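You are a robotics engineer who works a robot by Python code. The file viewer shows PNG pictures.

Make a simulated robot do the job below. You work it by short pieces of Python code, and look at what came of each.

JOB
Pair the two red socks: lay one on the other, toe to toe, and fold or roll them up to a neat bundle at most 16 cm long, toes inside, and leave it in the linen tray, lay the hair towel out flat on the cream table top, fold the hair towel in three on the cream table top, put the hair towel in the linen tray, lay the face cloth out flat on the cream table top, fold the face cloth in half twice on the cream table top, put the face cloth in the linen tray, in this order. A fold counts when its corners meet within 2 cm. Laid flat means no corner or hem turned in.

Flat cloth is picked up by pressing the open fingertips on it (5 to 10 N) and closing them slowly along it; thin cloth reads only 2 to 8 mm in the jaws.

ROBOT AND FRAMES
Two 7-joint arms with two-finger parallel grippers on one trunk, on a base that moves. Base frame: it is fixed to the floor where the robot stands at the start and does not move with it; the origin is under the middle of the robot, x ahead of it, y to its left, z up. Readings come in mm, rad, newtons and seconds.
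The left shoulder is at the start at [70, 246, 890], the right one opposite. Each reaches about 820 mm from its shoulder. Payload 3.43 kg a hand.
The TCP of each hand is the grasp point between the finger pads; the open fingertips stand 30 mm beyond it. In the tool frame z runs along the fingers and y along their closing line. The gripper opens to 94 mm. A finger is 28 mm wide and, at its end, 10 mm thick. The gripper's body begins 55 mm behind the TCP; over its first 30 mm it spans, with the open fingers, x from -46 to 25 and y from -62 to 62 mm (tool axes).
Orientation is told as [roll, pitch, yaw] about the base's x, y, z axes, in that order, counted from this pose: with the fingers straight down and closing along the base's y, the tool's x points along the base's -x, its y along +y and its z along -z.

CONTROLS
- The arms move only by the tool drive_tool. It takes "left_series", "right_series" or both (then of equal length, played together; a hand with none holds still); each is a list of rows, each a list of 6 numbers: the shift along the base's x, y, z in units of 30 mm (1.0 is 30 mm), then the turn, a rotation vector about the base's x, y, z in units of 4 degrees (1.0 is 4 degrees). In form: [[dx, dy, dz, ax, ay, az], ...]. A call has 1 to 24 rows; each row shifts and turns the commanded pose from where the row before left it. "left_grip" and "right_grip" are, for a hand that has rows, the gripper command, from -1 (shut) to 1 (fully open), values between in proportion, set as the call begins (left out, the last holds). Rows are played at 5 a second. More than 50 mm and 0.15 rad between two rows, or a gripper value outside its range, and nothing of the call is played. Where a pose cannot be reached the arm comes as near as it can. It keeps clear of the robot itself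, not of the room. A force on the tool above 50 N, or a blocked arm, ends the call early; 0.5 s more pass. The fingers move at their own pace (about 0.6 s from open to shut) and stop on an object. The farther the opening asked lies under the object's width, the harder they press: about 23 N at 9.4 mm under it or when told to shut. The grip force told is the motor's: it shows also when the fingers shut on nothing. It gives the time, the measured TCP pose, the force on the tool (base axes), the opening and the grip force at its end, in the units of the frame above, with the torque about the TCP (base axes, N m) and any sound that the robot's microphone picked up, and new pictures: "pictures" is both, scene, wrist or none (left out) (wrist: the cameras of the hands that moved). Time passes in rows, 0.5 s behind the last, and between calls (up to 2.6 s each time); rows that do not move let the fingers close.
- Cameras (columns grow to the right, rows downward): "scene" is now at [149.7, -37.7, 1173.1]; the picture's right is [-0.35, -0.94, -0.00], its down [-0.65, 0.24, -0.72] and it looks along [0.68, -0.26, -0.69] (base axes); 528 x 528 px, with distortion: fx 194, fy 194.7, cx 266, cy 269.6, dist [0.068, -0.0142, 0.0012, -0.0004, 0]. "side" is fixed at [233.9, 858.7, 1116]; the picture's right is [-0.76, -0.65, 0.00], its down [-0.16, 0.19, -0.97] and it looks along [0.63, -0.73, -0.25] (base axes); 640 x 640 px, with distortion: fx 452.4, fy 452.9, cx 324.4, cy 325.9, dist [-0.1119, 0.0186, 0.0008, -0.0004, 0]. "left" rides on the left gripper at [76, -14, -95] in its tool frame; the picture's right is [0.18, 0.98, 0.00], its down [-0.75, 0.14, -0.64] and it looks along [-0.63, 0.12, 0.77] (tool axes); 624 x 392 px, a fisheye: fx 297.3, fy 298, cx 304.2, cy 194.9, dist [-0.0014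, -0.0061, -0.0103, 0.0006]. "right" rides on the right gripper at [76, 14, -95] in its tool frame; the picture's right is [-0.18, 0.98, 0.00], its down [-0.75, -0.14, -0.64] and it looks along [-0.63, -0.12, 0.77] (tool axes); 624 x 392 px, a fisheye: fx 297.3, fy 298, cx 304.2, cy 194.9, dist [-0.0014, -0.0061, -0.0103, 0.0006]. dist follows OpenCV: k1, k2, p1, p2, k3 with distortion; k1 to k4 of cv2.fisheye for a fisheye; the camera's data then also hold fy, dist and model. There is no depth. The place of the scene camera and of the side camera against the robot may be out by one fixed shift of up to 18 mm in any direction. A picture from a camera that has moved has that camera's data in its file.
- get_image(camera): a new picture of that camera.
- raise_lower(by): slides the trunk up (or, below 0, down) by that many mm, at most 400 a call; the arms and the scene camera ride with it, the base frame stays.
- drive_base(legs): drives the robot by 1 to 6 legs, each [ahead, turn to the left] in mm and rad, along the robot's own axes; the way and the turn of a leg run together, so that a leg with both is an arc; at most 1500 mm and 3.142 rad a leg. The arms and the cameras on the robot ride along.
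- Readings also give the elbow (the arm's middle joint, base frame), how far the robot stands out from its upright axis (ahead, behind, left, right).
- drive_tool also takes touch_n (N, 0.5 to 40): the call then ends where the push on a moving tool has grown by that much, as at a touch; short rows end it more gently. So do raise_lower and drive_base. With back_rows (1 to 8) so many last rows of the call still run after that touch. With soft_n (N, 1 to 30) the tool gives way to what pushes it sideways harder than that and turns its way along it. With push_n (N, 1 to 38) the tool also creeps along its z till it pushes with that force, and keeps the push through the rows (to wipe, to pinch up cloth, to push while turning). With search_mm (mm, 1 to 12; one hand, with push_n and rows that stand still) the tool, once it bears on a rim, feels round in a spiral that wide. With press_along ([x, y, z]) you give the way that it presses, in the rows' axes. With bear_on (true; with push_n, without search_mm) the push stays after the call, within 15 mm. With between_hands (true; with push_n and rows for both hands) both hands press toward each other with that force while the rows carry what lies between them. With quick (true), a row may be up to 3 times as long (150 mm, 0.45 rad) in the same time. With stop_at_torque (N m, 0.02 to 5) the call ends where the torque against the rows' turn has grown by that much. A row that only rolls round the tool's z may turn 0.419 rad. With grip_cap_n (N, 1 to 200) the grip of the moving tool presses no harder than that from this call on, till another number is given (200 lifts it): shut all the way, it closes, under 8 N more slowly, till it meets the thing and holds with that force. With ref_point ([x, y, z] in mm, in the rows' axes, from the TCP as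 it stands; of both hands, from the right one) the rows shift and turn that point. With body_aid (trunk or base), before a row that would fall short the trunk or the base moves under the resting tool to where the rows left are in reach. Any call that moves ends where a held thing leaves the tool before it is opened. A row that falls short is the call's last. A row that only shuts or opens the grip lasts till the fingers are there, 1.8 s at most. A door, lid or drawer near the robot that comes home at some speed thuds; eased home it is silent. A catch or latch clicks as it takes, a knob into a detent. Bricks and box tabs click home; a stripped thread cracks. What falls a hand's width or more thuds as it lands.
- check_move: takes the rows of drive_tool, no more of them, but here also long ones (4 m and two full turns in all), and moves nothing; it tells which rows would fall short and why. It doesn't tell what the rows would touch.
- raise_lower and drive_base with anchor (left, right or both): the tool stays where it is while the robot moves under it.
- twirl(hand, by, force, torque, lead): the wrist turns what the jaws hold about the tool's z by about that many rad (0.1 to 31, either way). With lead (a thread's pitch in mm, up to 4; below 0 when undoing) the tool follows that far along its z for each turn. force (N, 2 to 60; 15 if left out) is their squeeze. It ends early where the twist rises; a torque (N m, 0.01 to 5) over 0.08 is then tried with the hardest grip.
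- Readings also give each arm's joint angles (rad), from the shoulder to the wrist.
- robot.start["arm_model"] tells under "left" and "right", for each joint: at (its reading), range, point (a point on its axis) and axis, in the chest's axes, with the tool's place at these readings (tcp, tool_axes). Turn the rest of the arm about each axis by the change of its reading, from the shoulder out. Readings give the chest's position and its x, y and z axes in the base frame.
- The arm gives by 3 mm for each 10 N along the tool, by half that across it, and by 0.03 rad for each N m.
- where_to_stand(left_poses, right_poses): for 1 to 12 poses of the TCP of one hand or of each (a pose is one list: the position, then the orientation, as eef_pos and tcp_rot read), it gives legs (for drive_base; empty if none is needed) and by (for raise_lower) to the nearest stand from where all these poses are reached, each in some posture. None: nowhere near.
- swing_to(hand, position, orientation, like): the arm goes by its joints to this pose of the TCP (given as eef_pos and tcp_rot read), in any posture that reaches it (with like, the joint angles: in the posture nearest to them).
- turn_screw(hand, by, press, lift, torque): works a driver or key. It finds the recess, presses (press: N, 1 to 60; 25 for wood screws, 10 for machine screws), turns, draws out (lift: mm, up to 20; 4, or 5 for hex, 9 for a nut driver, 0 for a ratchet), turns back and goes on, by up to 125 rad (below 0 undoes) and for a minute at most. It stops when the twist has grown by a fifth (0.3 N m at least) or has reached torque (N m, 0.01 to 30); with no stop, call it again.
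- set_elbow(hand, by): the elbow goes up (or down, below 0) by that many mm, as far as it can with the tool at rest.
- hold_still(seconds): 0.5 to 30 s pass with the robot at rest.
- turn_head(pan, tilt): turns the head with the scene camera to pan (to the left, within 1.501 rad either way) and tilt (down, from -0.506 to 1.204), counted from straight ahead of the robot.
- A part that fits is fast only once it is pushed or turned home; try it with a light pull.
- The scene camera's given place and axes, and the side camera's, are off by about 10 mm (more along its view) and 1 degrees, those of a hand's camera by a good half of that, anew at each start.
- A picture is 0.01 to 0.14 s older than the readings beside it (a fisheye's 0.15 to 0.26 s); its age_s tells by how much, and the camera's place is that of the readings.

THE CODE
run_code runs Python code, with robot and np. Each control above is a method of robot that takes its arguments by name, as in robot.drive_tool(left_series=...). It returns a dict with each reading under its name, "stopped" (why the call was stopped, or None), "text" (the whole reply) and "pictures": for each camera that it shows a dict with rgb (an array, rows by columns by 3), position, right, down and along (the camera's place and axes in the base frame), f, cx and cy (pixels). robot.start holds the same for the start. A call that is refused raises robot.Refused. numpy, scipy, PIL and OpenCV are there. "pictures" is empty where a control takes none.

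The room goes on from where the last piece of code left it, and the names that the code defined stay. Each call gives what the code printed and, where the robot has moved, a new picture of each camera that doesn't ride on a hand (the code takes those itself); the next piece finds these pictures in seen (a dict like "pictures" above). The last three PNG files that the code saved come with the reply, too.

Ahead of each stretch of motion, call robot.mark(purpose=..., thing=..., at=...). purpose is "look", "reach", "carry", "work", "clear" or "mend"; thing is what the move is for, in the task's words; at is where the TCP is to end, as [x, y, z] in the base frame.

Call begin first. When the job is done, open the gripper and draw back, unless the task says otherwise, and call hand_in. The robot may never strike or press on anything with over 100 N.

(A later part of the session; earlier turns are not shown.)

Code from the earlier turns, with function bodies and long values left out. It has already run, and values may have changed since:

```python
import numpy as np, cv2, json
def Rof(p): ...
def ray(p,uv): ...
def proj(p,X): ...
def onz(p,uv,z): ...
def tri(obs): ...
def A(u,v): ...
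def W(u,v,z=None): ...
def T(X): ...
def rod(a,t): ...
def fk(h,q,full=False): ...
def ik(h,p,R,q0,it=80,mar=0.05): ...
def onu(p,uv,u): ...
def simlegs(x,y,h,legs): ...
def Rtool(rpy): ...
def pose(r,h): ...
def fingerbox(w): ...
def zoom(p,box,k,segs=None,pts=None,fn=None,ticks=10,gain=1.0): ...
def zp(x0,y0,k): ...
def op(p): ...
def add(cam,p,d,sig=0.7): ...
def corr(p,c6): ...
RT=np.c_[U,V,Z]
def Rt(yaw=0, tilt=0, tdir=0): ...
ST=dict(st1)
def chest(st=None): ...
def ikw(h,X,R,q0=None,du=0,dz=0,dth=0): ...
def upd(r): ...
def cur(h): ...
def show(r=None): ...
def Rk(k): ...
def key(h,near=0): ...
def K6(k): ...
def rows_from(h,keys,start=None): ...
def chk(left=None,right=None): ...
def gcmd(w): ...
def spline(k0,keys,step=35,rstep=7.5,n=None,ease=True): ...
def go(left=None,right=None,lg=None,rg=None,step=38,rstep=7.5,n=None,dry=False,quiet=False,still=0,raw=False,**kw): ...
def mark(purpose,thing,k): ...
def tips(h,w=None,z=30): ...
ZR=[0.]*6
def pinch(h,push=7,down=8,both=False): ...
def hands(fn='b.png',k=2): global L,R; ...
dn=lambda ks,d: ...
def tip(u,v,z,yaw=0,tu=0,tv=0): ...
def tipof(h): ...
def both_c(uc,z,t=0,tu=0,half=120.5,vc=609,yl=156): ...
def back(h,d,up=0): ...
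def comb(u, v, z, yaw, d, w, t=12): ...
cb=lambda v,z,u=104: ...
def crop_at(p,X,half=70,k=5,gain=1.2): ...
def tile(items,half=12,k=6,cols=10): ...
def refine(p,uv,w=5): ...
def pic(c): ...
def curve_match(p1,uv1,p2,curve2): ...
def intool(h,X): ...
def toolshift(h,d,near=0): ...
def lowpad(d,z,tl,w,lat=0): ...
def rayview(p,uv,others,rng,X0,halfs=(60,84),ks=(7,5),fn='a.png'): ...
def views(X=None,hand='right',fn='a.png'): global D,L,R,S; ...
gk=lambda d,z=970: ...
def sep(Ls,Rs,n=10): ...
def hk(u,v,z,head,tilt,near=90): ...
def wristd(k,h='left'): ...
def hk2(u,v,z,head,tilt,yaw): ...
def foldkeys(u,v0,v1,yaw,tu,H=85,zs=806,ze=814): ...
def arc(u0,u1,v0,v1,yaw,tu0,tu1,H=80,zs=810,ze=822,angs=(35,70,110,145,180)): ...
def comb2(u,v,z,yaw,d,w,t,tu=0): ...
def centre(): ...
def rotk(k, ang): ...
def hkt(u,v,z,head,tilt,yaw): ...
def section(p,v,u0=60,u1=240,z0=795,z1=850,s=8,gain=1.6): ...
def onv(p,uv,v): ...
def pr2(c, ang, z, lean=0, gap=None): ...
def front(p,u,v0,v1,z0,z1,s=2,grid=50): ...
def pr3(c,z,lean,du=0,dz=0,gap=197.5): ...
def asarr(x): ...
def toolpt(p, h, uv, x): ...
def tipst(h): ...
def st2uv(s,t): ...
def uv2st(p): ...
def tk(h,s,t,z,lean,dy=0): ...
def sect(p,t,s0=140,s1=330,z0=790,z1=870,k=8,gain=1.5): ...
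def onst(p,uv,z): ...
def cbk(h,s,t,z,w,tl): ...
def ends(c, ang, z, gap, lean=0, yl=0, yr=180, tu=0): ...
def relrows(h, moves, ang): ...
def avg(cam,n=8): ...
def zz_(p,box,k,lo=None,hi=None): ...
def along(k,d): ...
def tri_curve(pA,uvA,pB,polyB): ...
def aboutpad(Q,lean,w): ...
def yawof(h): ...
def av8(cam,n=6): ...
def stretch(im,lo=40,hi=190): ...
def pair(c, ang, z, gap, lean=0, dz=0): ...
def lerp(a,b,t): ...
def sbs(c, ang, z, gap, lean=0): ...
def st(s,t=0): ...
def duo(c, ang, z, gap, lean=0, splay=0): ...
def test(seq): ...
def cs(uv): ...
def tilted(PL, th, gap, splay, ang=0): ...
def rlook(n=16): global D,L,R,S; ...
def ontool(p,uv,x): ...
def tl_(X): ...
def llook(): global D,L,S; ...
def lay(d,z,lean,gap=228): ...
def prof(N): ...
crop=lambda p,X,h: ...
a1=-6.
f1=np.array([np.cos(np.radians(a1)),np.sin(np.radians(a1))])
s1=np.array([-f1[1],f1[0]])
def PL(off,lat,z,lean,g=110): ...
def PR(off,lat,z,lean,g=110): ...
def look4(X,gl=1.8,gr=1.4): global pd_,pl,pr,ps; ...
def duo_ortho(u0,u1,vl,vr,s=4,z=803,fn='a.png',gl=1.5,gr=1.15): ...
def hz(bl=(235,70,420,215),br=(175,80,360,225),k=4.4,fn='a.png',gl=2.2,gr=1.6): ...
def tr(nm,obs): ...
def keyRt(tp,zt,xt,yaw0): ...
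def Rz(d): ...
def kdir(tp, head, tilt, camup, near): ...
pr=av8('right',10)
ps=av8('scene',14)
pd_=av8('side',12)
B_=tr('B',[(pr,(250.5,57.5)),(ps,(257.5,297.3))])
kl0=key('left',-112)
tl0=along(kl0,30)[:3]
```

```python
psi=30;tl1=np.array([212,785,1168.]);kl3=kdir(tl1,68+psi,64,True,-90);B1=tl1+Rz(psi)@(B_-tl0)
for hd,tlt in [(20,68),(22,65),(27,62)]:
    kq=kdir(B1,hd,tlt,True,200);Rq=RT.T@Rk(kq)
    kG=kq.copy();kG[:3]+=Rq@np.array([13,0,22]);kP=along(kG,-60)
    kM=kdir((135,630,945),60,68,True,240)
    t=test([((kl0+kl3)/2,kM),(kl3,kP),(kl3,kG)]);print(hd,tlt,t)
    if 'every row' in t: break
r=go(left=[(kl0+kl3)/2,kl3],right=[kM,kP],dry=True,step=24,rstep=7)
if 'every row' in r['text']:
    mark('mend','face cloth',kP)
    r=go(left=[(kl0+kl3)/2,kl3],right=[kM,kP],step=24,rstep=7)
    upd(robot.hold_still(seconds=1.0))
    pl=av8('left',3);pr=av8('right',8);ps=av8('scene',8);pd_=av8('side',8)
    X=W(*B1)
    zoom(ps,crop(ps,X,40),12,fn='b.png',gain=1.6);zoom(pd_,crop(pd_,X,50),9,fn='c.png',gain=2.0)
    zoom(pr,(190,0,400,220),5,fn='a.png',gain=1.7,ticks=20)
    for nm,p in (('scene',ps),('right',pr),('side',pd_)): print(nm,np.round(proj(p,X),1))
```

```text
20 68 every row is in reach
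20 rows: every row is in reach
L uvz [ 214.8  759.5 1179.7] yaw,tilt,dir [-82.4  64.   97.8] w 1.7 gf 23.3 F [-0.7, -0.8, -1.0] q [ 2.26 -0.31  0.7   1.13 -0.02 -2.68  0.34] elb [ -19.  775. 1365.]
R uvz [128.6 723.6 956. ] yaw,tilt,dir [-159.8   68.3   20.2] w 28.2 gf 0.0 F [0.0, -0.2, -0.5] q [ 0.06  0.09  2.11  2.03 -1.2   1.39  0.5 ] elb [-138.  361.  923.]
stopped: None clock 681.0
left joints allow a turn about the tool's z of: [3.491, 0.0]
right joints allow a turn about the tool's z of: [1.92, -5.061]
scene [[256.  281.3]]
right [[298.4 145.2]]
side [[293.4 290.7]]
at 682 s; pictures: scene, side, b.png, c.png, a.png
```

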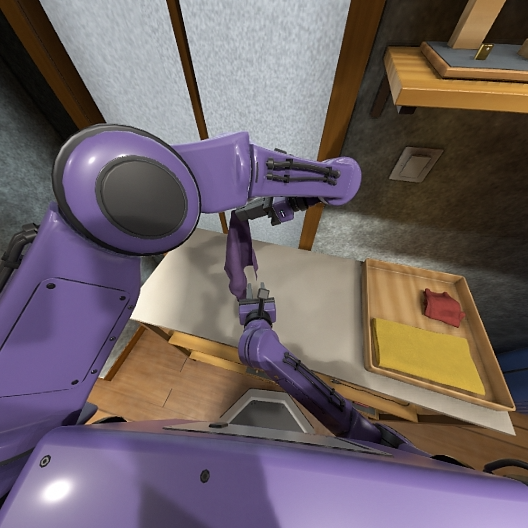

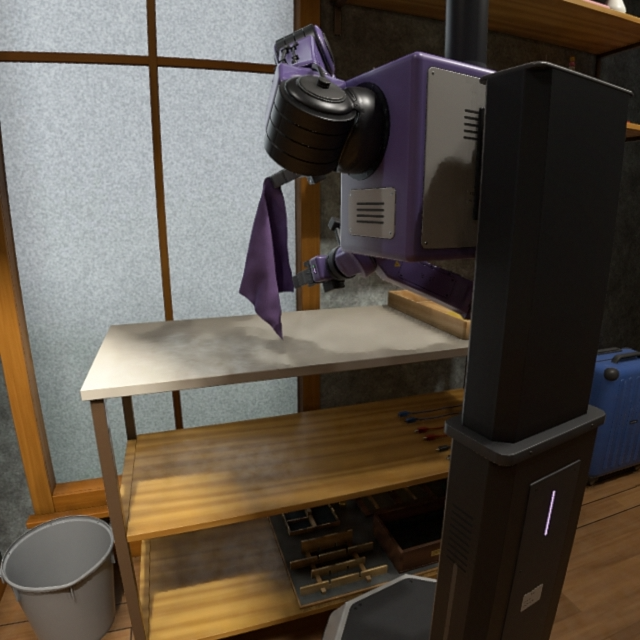

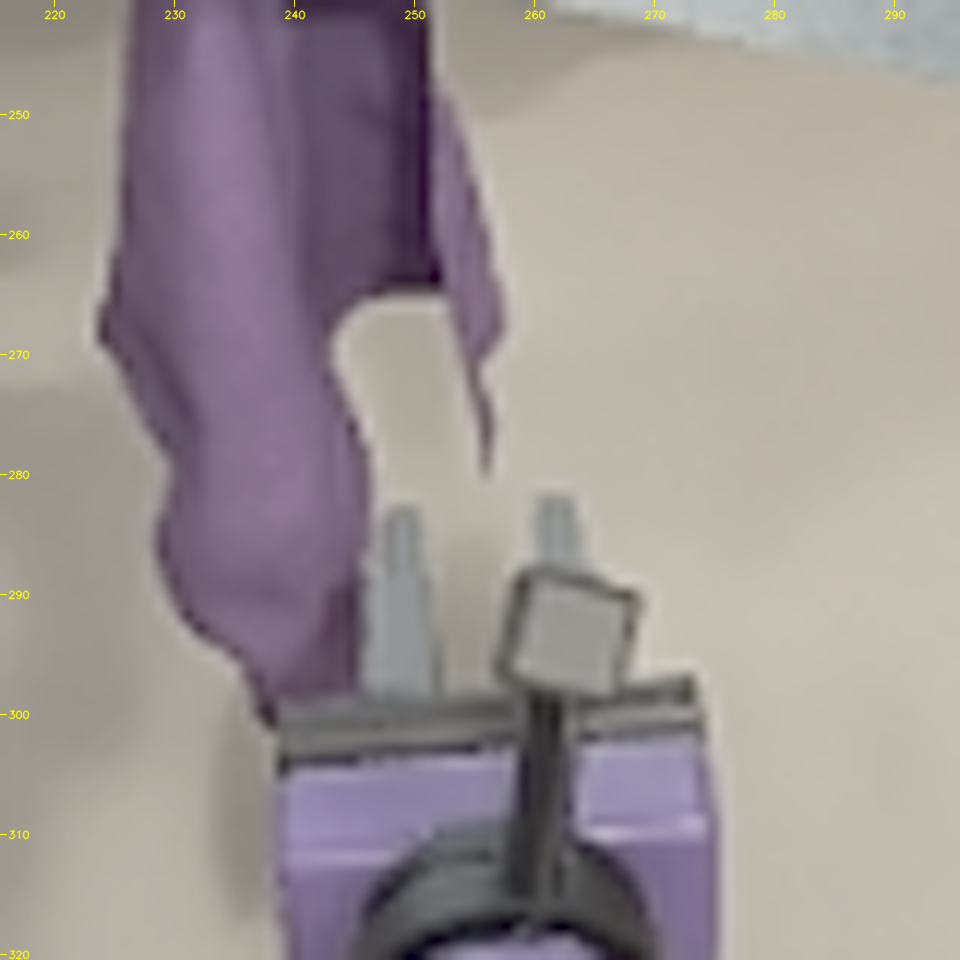

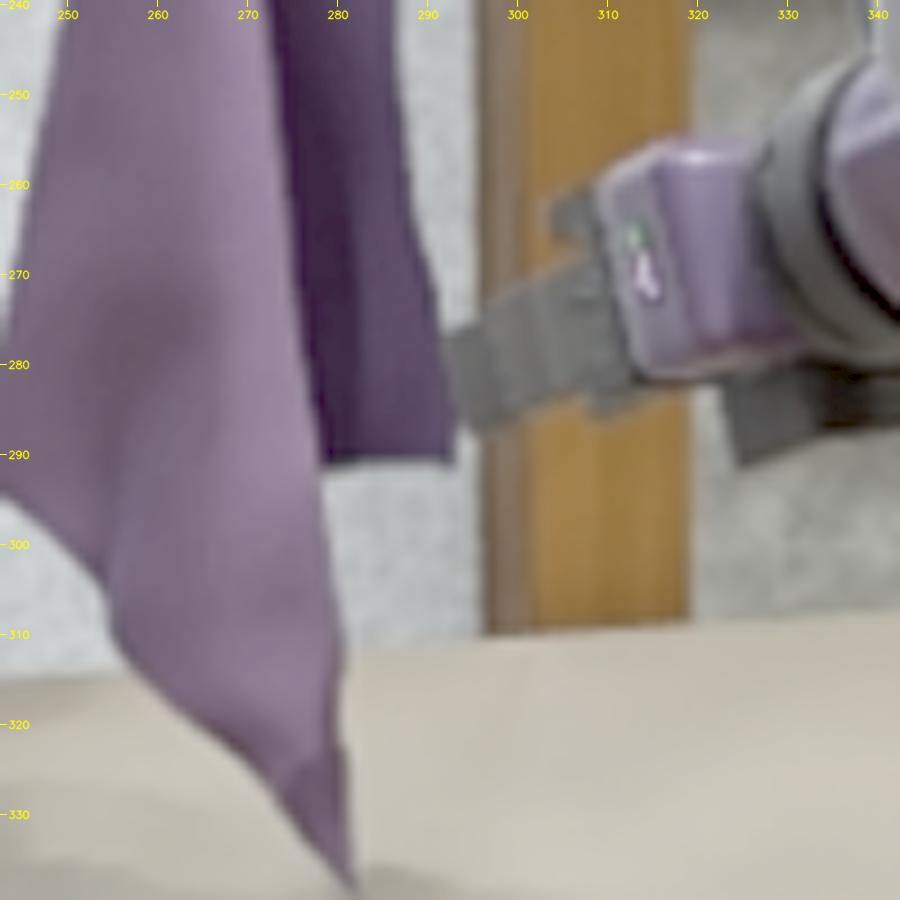

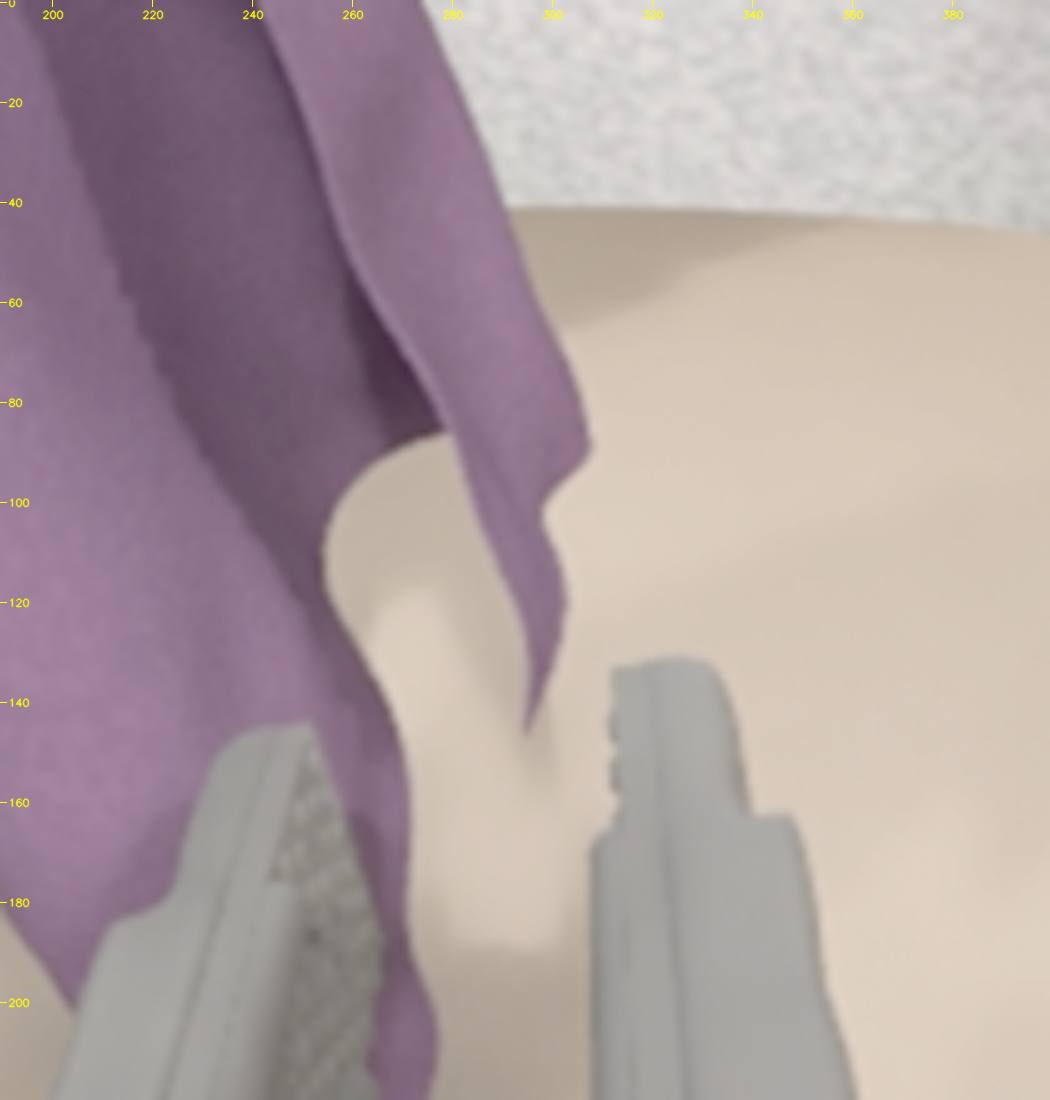

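```python
B2=tr('B',[(pr,(294.5,147)),(ps,(256,280.3)),(pd_,(293,291.2))])
k0=key('right',200);Rq=RT.T@Rk(k0);d=Rq.T@(B2-along(k0,30)[:3]);print('corner in tool',d.round(1))
H2=tr('up hem',[(pd_,(290,270)),(pr,(276,78))]);print(Rq.T@(H2-B2))
sh=d-np.array([-10,0,-23.])
k1=k0.copy();k1[:3]+=Rq@(sh*np.array([1,1,0.45]));k2=k0.copy();k2[:3]+=Rq@sh
print(sh.round(1))
r=go(right=[k1,k2],dry=True,step=16)
if 'every row' in r['text'] and np.linalg.norm(sh)<75:
    mark('mend','face cloth',k2)
    r=go(right=[k1,k2],step=16)
    pr=av8('right',8);ps=av8('scene',8);pd_=av8('side',8)
    X=W(*B2)
    zoom(ps,crop(ps,X,35),12,fn='b.png',gain=1.6);zoom(pd_,crop(pd_,X,40),10,fn='c.png',gain=2.0)
    zoom(pr,(190,0,400,240),4.5,fn='a.png',gain=1.7,ticks=20)
```

```text
B [187.2 744.8 917.7] [3.8 0.8 0.4]
corner in tool [-12.7   0.4  42.2]
up hem [194.1 748.6 966.8] [0.  0.1]
[ 48.42864108  -1.24668041 -10.96990257]
[-2.7  0.4 65.2]
6 rows: every row is in reach
L uvz [ 214.9  759.2 1179.7] yaw,tilt,dir [-82.4  64.   97.8] w 1.7 gf 22.6 F [0.2, 1.0, -0.2] q [ 2.26 -0.31  0.7   1.13 -0.02 -2.68  0.34] elb [ -19.  775. 1365.]
R uvz [185.9 744.4 932.3] yaw,tilt,dir [-159.9   68.3   20.1] w 28.2 gf 0.0 F [-0.3, 0.4, -0.3] q [ 0.18  0.05  2.17  1.81 -1.08  1.26  0.61] elb [-103.  381.  929.]
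stopped: None clock 683.8
right joints allow a turn about the tool's z of: [1.047, -5.061]
at 684 s; pictures: scene, side, b.png, c.png, a.png
```

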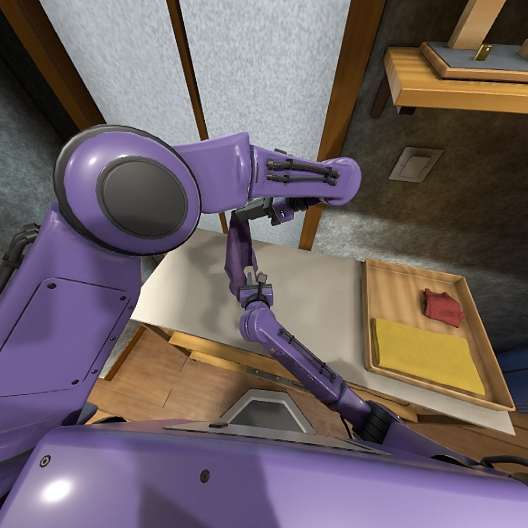

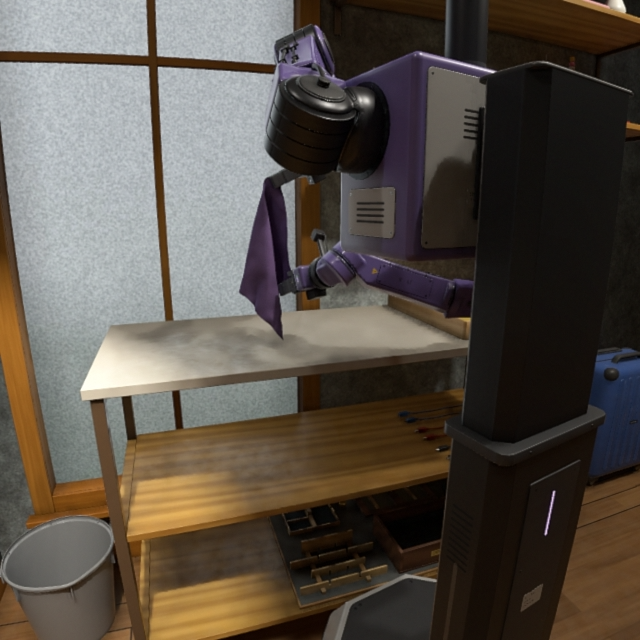

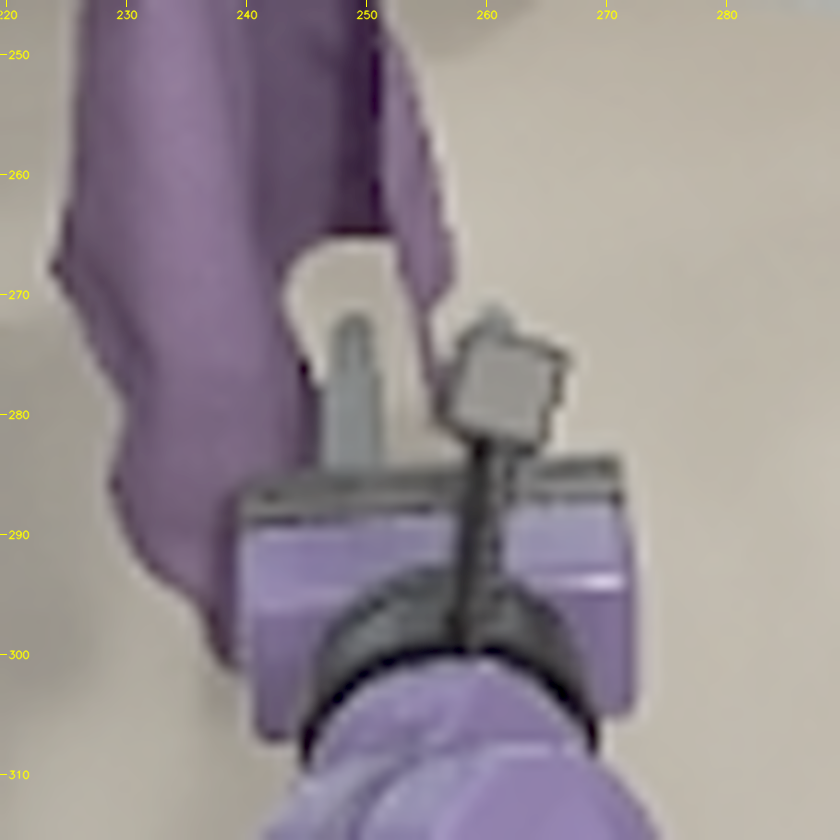

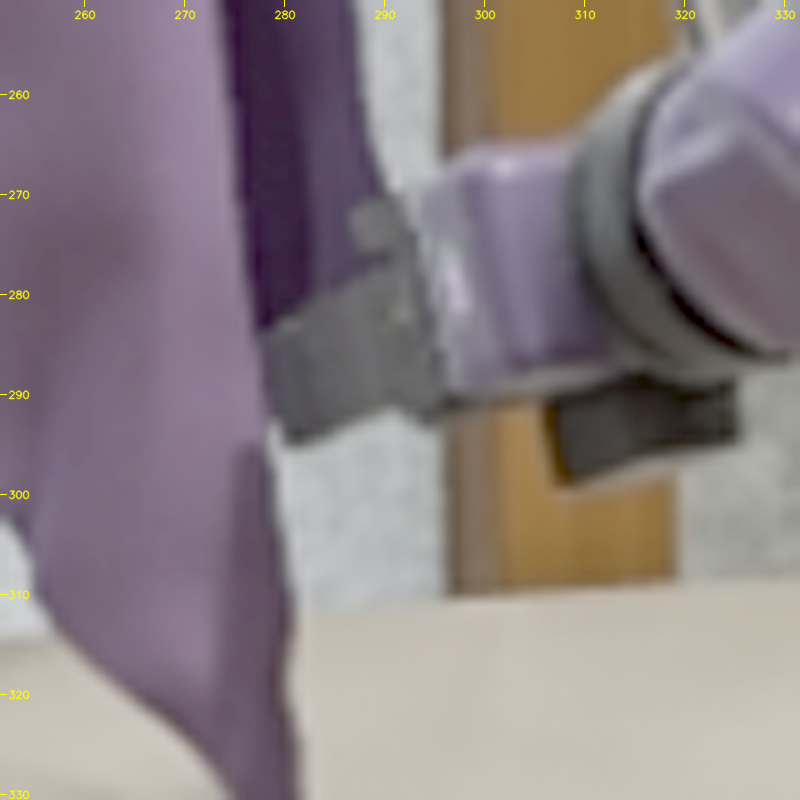

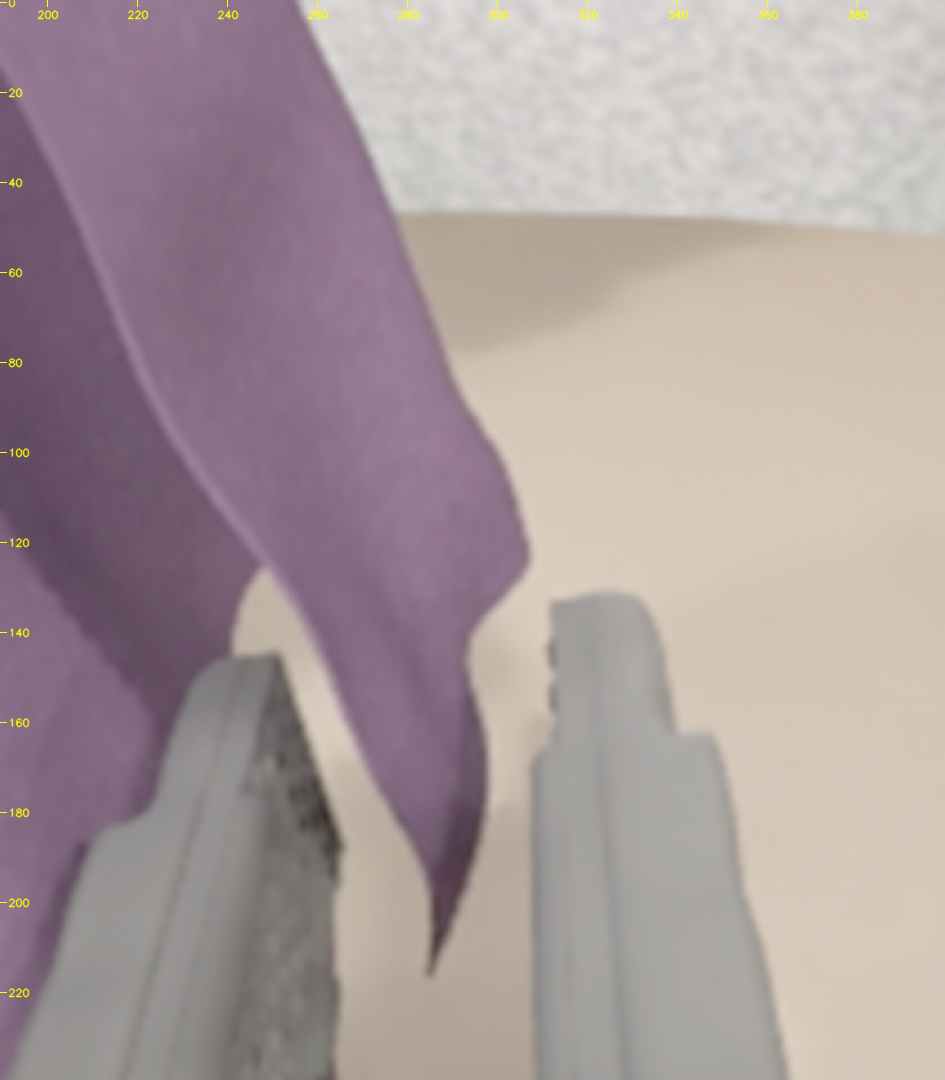

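```python
r=upd(robot.drive_tool(right_series=[ZR]*3,right_grip=-1,grip_cap_n=200));show(r)
C2=np.array([215,690.])
def QL(off,lat,z,lean,g=116): return tip(*(C2+off*f1+(g+lat)*s1),z,a1-90,*(lean*f1))
def QR(off,lat,z,lean,g=116): return tip(*(C2+off*f1+(-g+lat)*s1),z,a1+270,*(lean*f1))
Ls=[kdir((178,808,1172),93,45,True,-90),kdir((120,820,1150),88,22,True,-90),QL(-160,0,1080,0,113)]
Rs=[kdir((172,692,980),40,52,True,220),kdir((110,628,1055),63,27,True,240),QR(-160,0,1080,0,113)]
SW=[(-140,1042,0),(-95,1000,0),(-40,955,0),(20,915,3),(85,890,8),(138,882,12),(105,898,14),(67,908,16),(25,882,22),(-12,850,28),(-40,820,34)]
print(test(list(zip(Ls,Rs))+[(QL(o,0,z,l),QR(o,0,z,l)) for o,z,l in SW]))
r=go(left=Ls,right=Rs,dry=True,step=24,rstep=7)
if 'every row' in r['text'] and ST['right_grip_width']>1.0 and ST['right_gripper_force']>8:
    mark('mend','face cloth',Rs[-1])
    r=go(left=Ls,right=Rs,step=24,rstep=7)
    pl=av8('left',3);pr=av8('right',3);ps=av8('scene',6);pd_=av8('side',6)
    X=W(55,707,960)
    zoom(ps,crop(ps,X,70),7,fn='b.png',gain=1.6);zoom(pd_,crop(pd_,X,90),6,fn='c.png',gain=1.7)
    hands('h.png')
```

```text
L uvz [ 214.9  759.3 1179.7] yaw,tilt,dir [-82.4  64.   97.8] w 1.7 gf 23.0 F [-0.2, -0.1, 0.6] q [ 2.26 -0.31  0.7   1.13 -0.02 -2.68  0.34] elb [ -19.  775. 1365.]
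R uvz [186.2 744.2 931.9] yaw,tilt,dir [-160.    68.3   19.9] w 5.6 gf 22.5 F [-1.2, 0.9, -0.4] q [ 0.18  0.05  2.17  1.81 -1.08  1.26  0.61] elb [-103.  381.  929.]
stopped: None clock 684.9
right joints allow a turn about the tool's z of: [1.047, -5.061]
every row is in reach
17 rows: every row is in reach
CUT
L uvz [ 214.8  759.4 1179.7] yaw,tilt,dir [-82.4  64.   97.8] w 1.7 gf 23.2 F [0.0, -0.4, -0.4] q [ 2.26 -0.31  0.7   1.13 -0.02 -2.68  0.34] elb [ -19.  775. 1365.]
R uvz [185.9 744.3 931.9] yaw,tilt,dir [-159.8   68.3   20.2] w 5.8 gf 20.8 F [-5.0, 2.1, 2.7] q [ 0.18  0.05  2.17  1.81 -1.08  1.26  0.61] elb [-105.  378.  930.]
stopped: stopped in row 1 (right hand): the force on the tool passed its limit at 90 N (the readings are from after the stop); the commanded pose is now the measured one clock 685.8
left joints allow a turn about the tool's z of: [3.491, 0.0]
right joints allow a turn about the tool's z of: [1.222, -5.061]
stops so far: 1, the hardest at 90 N
stopped in row 1 (right hand): the force on the tool passed its limit at 90 N (the readings are from after the stop); the commanded pose is now the measured one
at 693 s; hardest force stop 90 N; pictures: scene, side, b.png, c.png, h.png
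```

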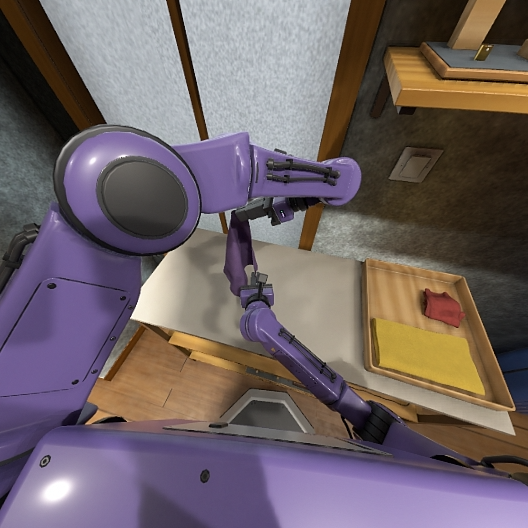

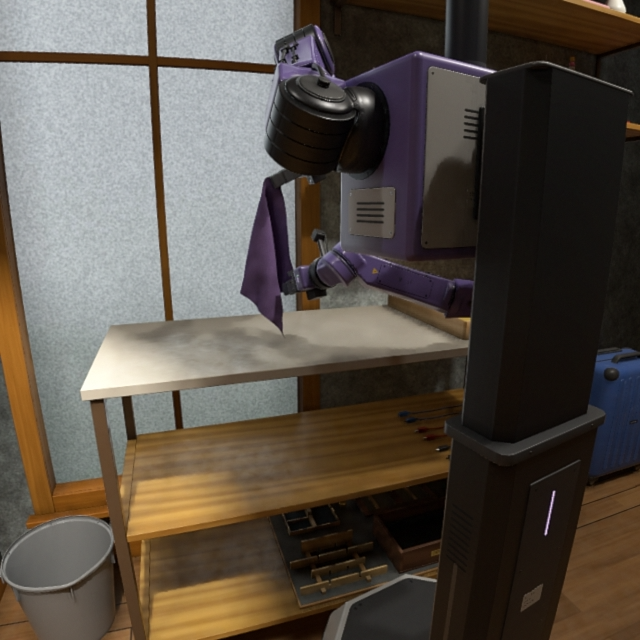

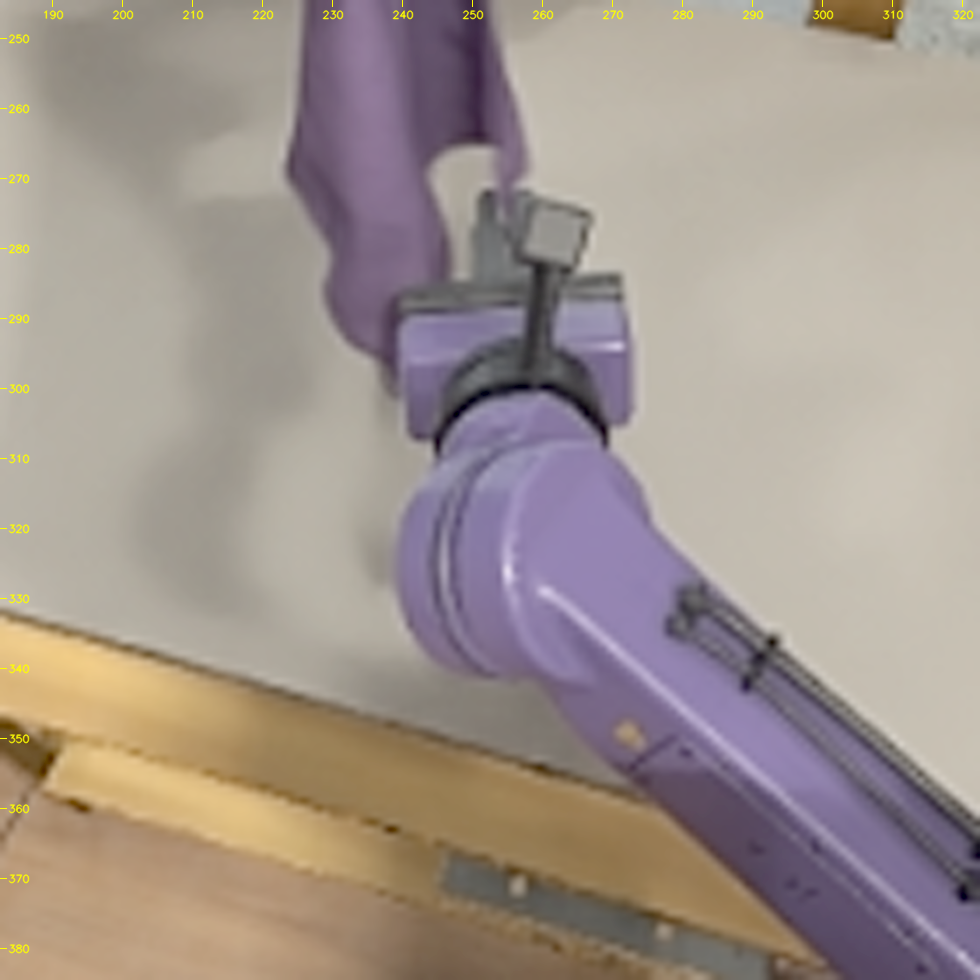

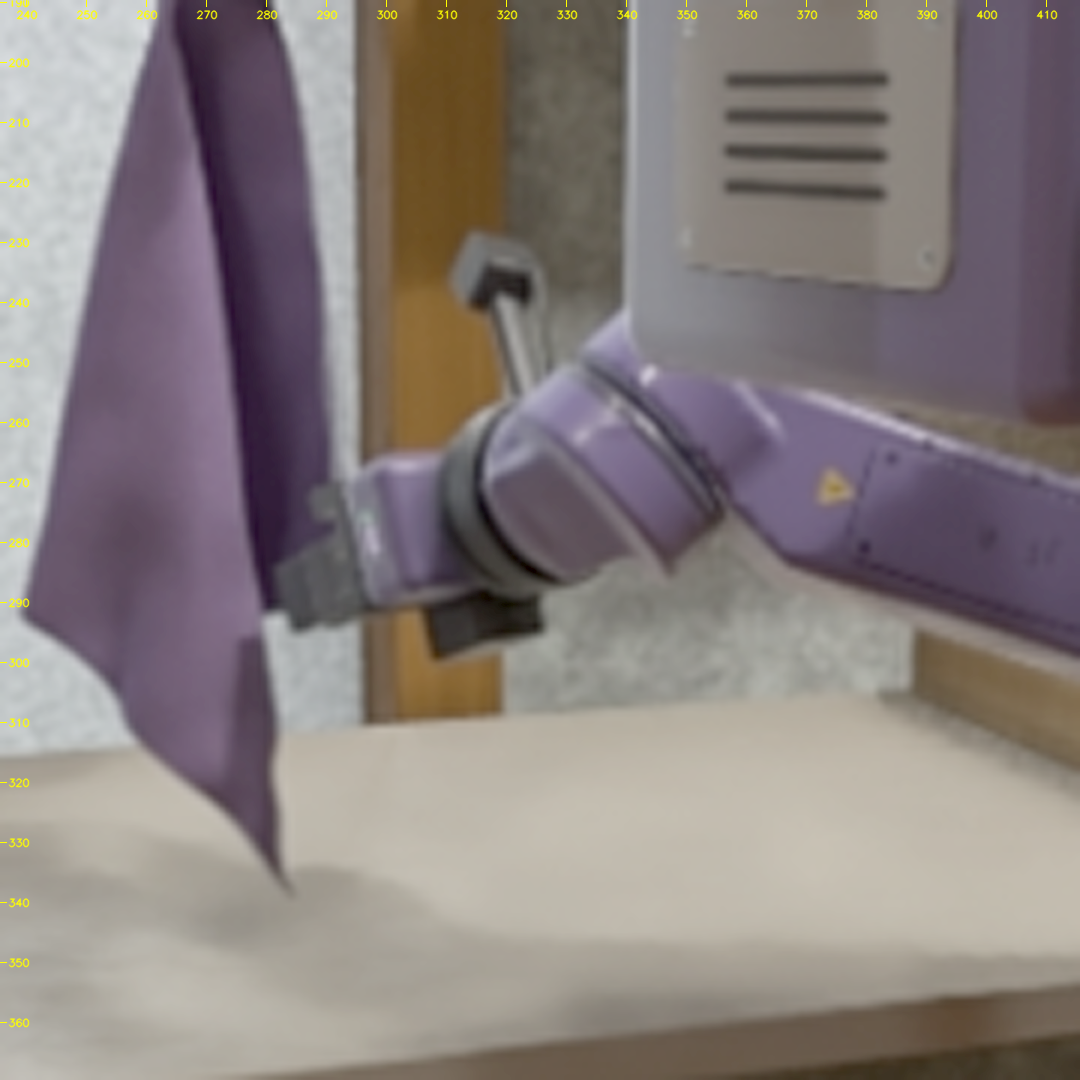

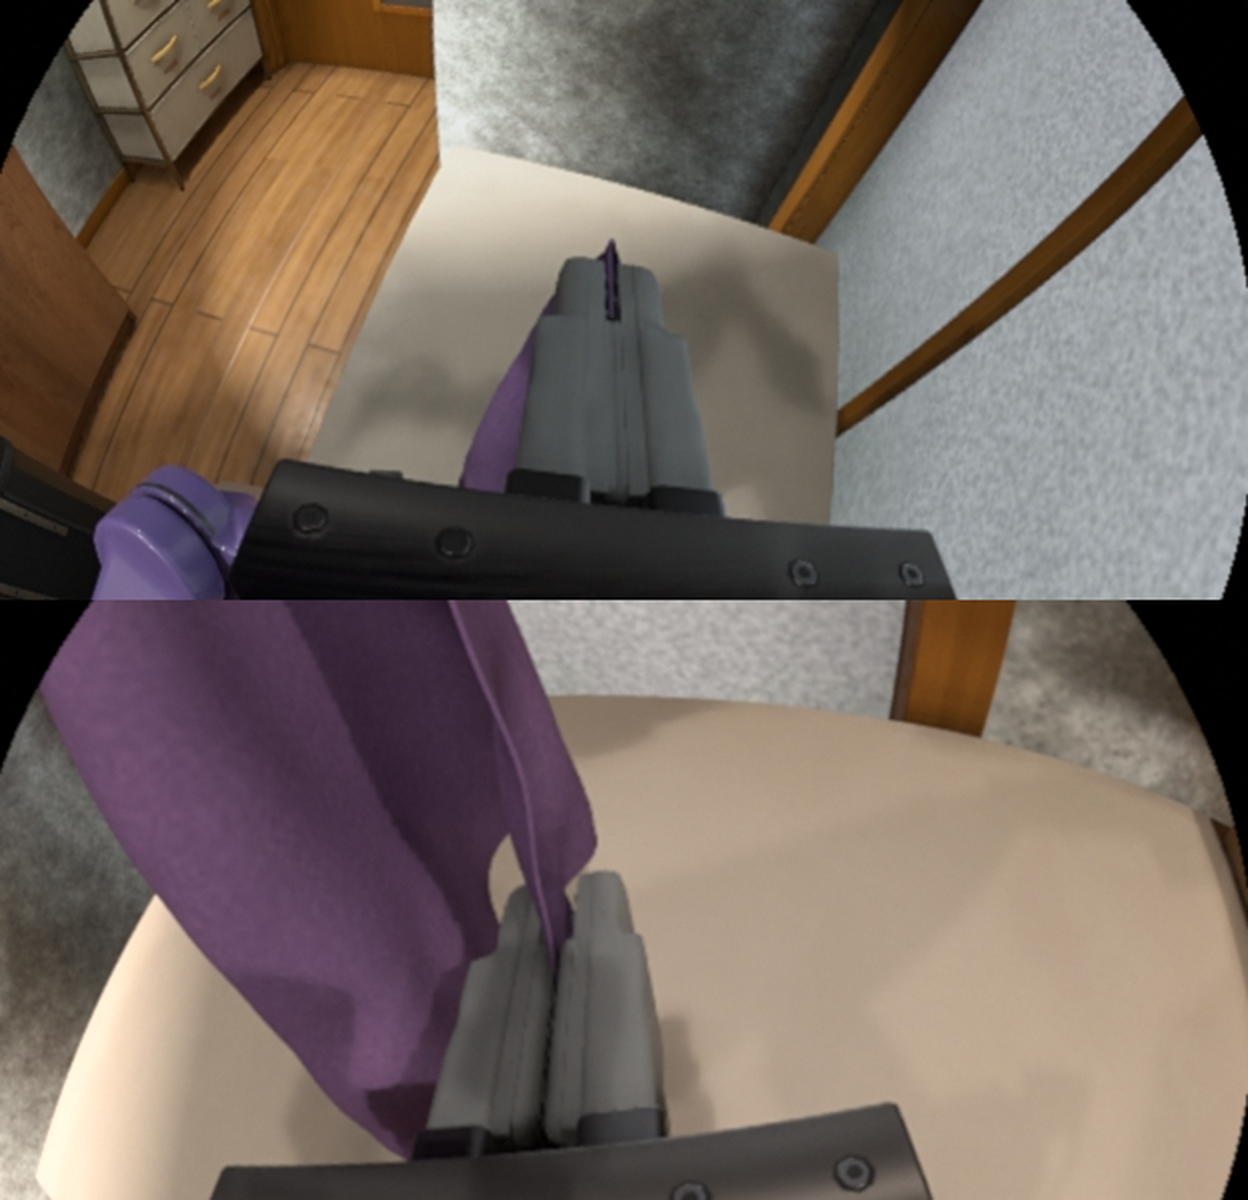

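```python
k0=key('right',200);k1=along(k0,-8)
mark('mend','face cloth',k1)
r=upd(robot.drive_tool(right_series=[ZR]*2,right_grip=gcmd(20)));show(r)
if r['stopped'] is None:
    r=go(right=[k1],step=6)
pr=av8('right',8);ps=av8('scene',6);pd_=av8('side',8)
X=W(*B2)
zoom(pd_,crop(pd_,X,40),10,fn='c.png',gain=2.0)
zoom(pr,(190,0,400,240),4.5,fn='a.png',gain=1.7,ticks=20)
# depth of the finger step from the fingertip, on the camera-side edge
k0=key('right',200);Rq=Rk(k0);tpB=W(*along(k0,30)[:3])
for nm,px in (('tip',(303,134)),('step',(299,168))):
    dd=np.ravel(ray(pr,px));o=np.array(pr['position']);dt=Rq.T@dd;ot=Rq.T@(o-tpB);t=(14-ot[0])/dt[0];print(nm,(ot+t*dt).round(1))
```

```text
L uvz [ 214.9  759.3 1179.7] yaw,tilt,dir [-82.4  64.   97.8] w 1.7 gf 23.4 F [-0.6, 0.3, 0.0] q [ 2.26 -0.31  0.7   1.13 -0.02 -2.68  0.34] elb [ -19.  775. 1365.]
R uvz [186.  743.3 930.2] yaw,tilt,dir [-159.8   68.3   20.3] w 20.0 gf 0.1 F [0.1, 0.6, -0.7] q [ 0.18  0.05  2.17  1.81 -1.08  1.25  0.61] elb [-106.  381.  930.]
stopped: None clock 693.9
right joints allow a turn about the tool's z of: [1.222, -5.061]
stops so far: 1, the hardest at 90 N
L uvz [ 214.9  759.2 1179.7] yaw,tilt,dir [-82.4  64.   97.8] w 1.7 gf 23.3 F [-0.1, -0.5, -0.3] q [ 2.26 -0.31  0.7   1.13 -0.02 -2.68  0.34] elb [ -19.  775. 1365.]
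R uvz [180.  742.2 936.9] yaw,tilt,dir [-159.8   68.3   20.2] w 20.0 gf 0.0 F [-0.1, 0.3, -0.1] q [ 0.17  0.06  2.16  1.84 -1.09  1.28  0.59] elb [-109.  378.  929.]
stopped: None clock 694.9
right joints allow a turn about the tool's z of: [1.222, -5.061]
stops so far: 1, the hardest at 90 N
tip [14.  10.  -5.4]
step [ 14.    8.5 -31.9]
at 695 s; pictures: scene, side, c.png, a.png
```

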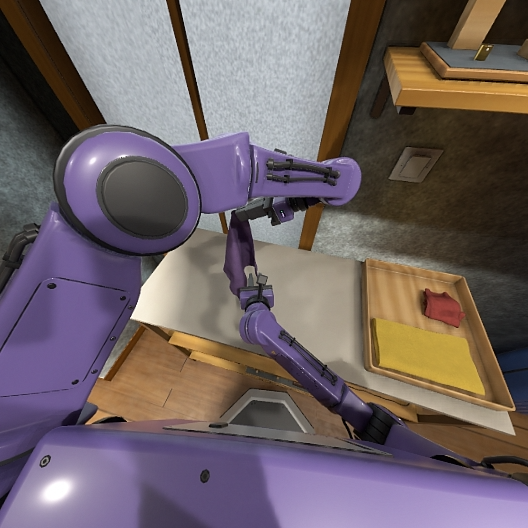

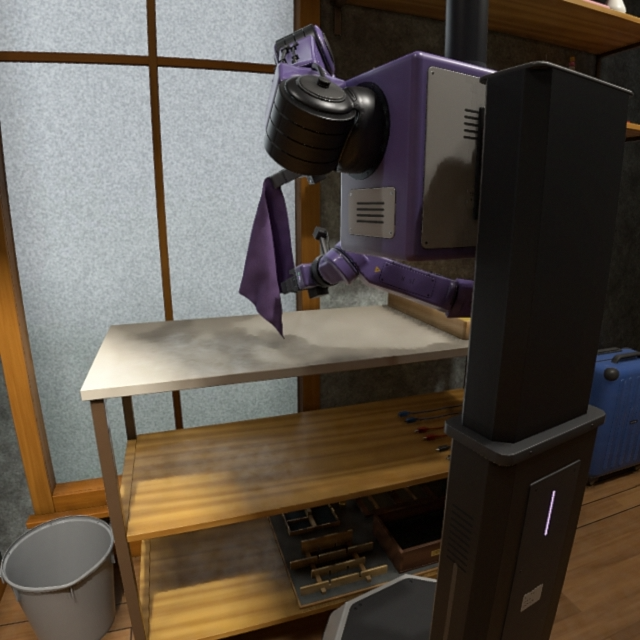

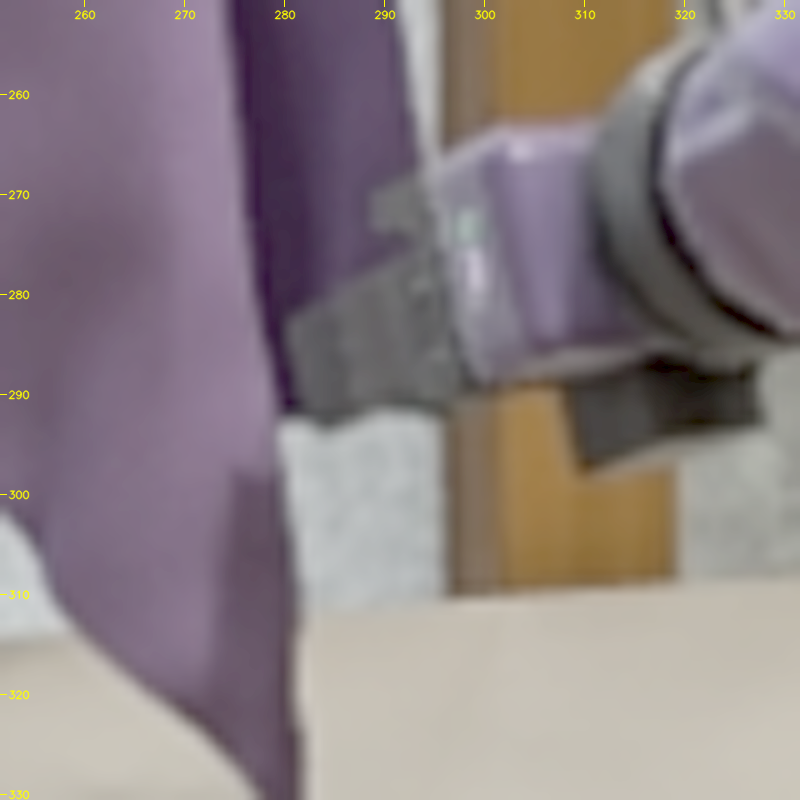

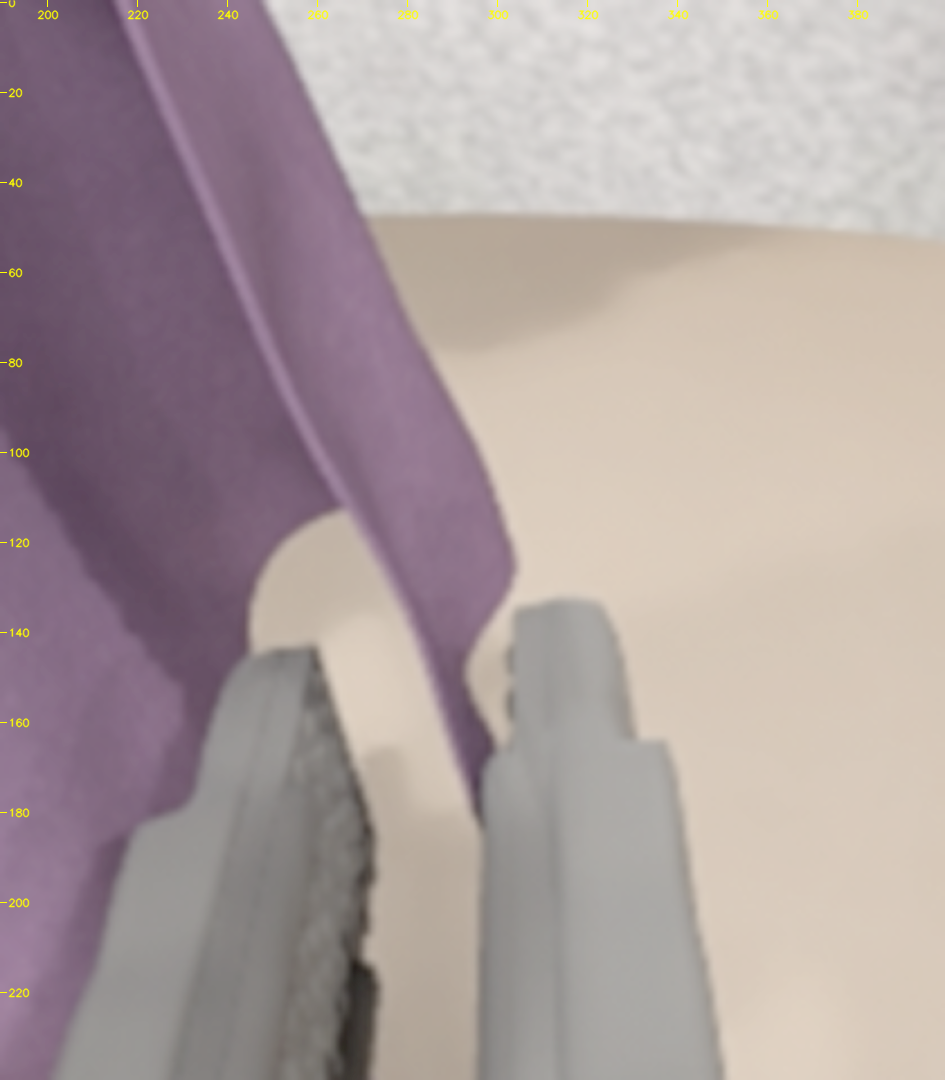

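```python
zoom(pr,(260,110,340,220),9,fn='b.png',gain=2.0)
r=upd(robot.drive_tool(right_series=[ZR]*2,right_grip=gcmd(40)));show(r)
pr=av8('right',8);ps=av8('scene',6);pd_=av8('side',8)
zoom(pr,(190,0,400,240),4.5,fn='a.png',gain=1.7,ticks=20)
zoom(ps,crop(ps,W(*B2),35),12,fn='c.png',gain=1.6)
```

```text
L uvz [ 214.9  759.3 1179.7] yaw,tilt,dir [-82.4  64.   97.8] w 1.7 gf 22.4 F [0.0, -0.2, -0.5] q [ 2.26 -0.31  0.7   1.13 -0.02 -2.68  0.34] elb [ -19.  775. 1365.]
R uvz [180.  742.2 936.6] yaw,tilt,dir [-159.8   68.3   20.2] w 39.8 gf 0.1 F [0.1, 0.0, -1.0] q [ 0.17  0.06  2.16  1.84 -1.09  1.28  0.59] elb [-109.  378.  929.]
stopped: None clock 695.8
right joints allow a turn about the tool's z of: [1.222, -5.061]
stops so far: 1, the hardest at 90 N
at 696 s; pictures: scene, side, b.png, a.png, c.png
```

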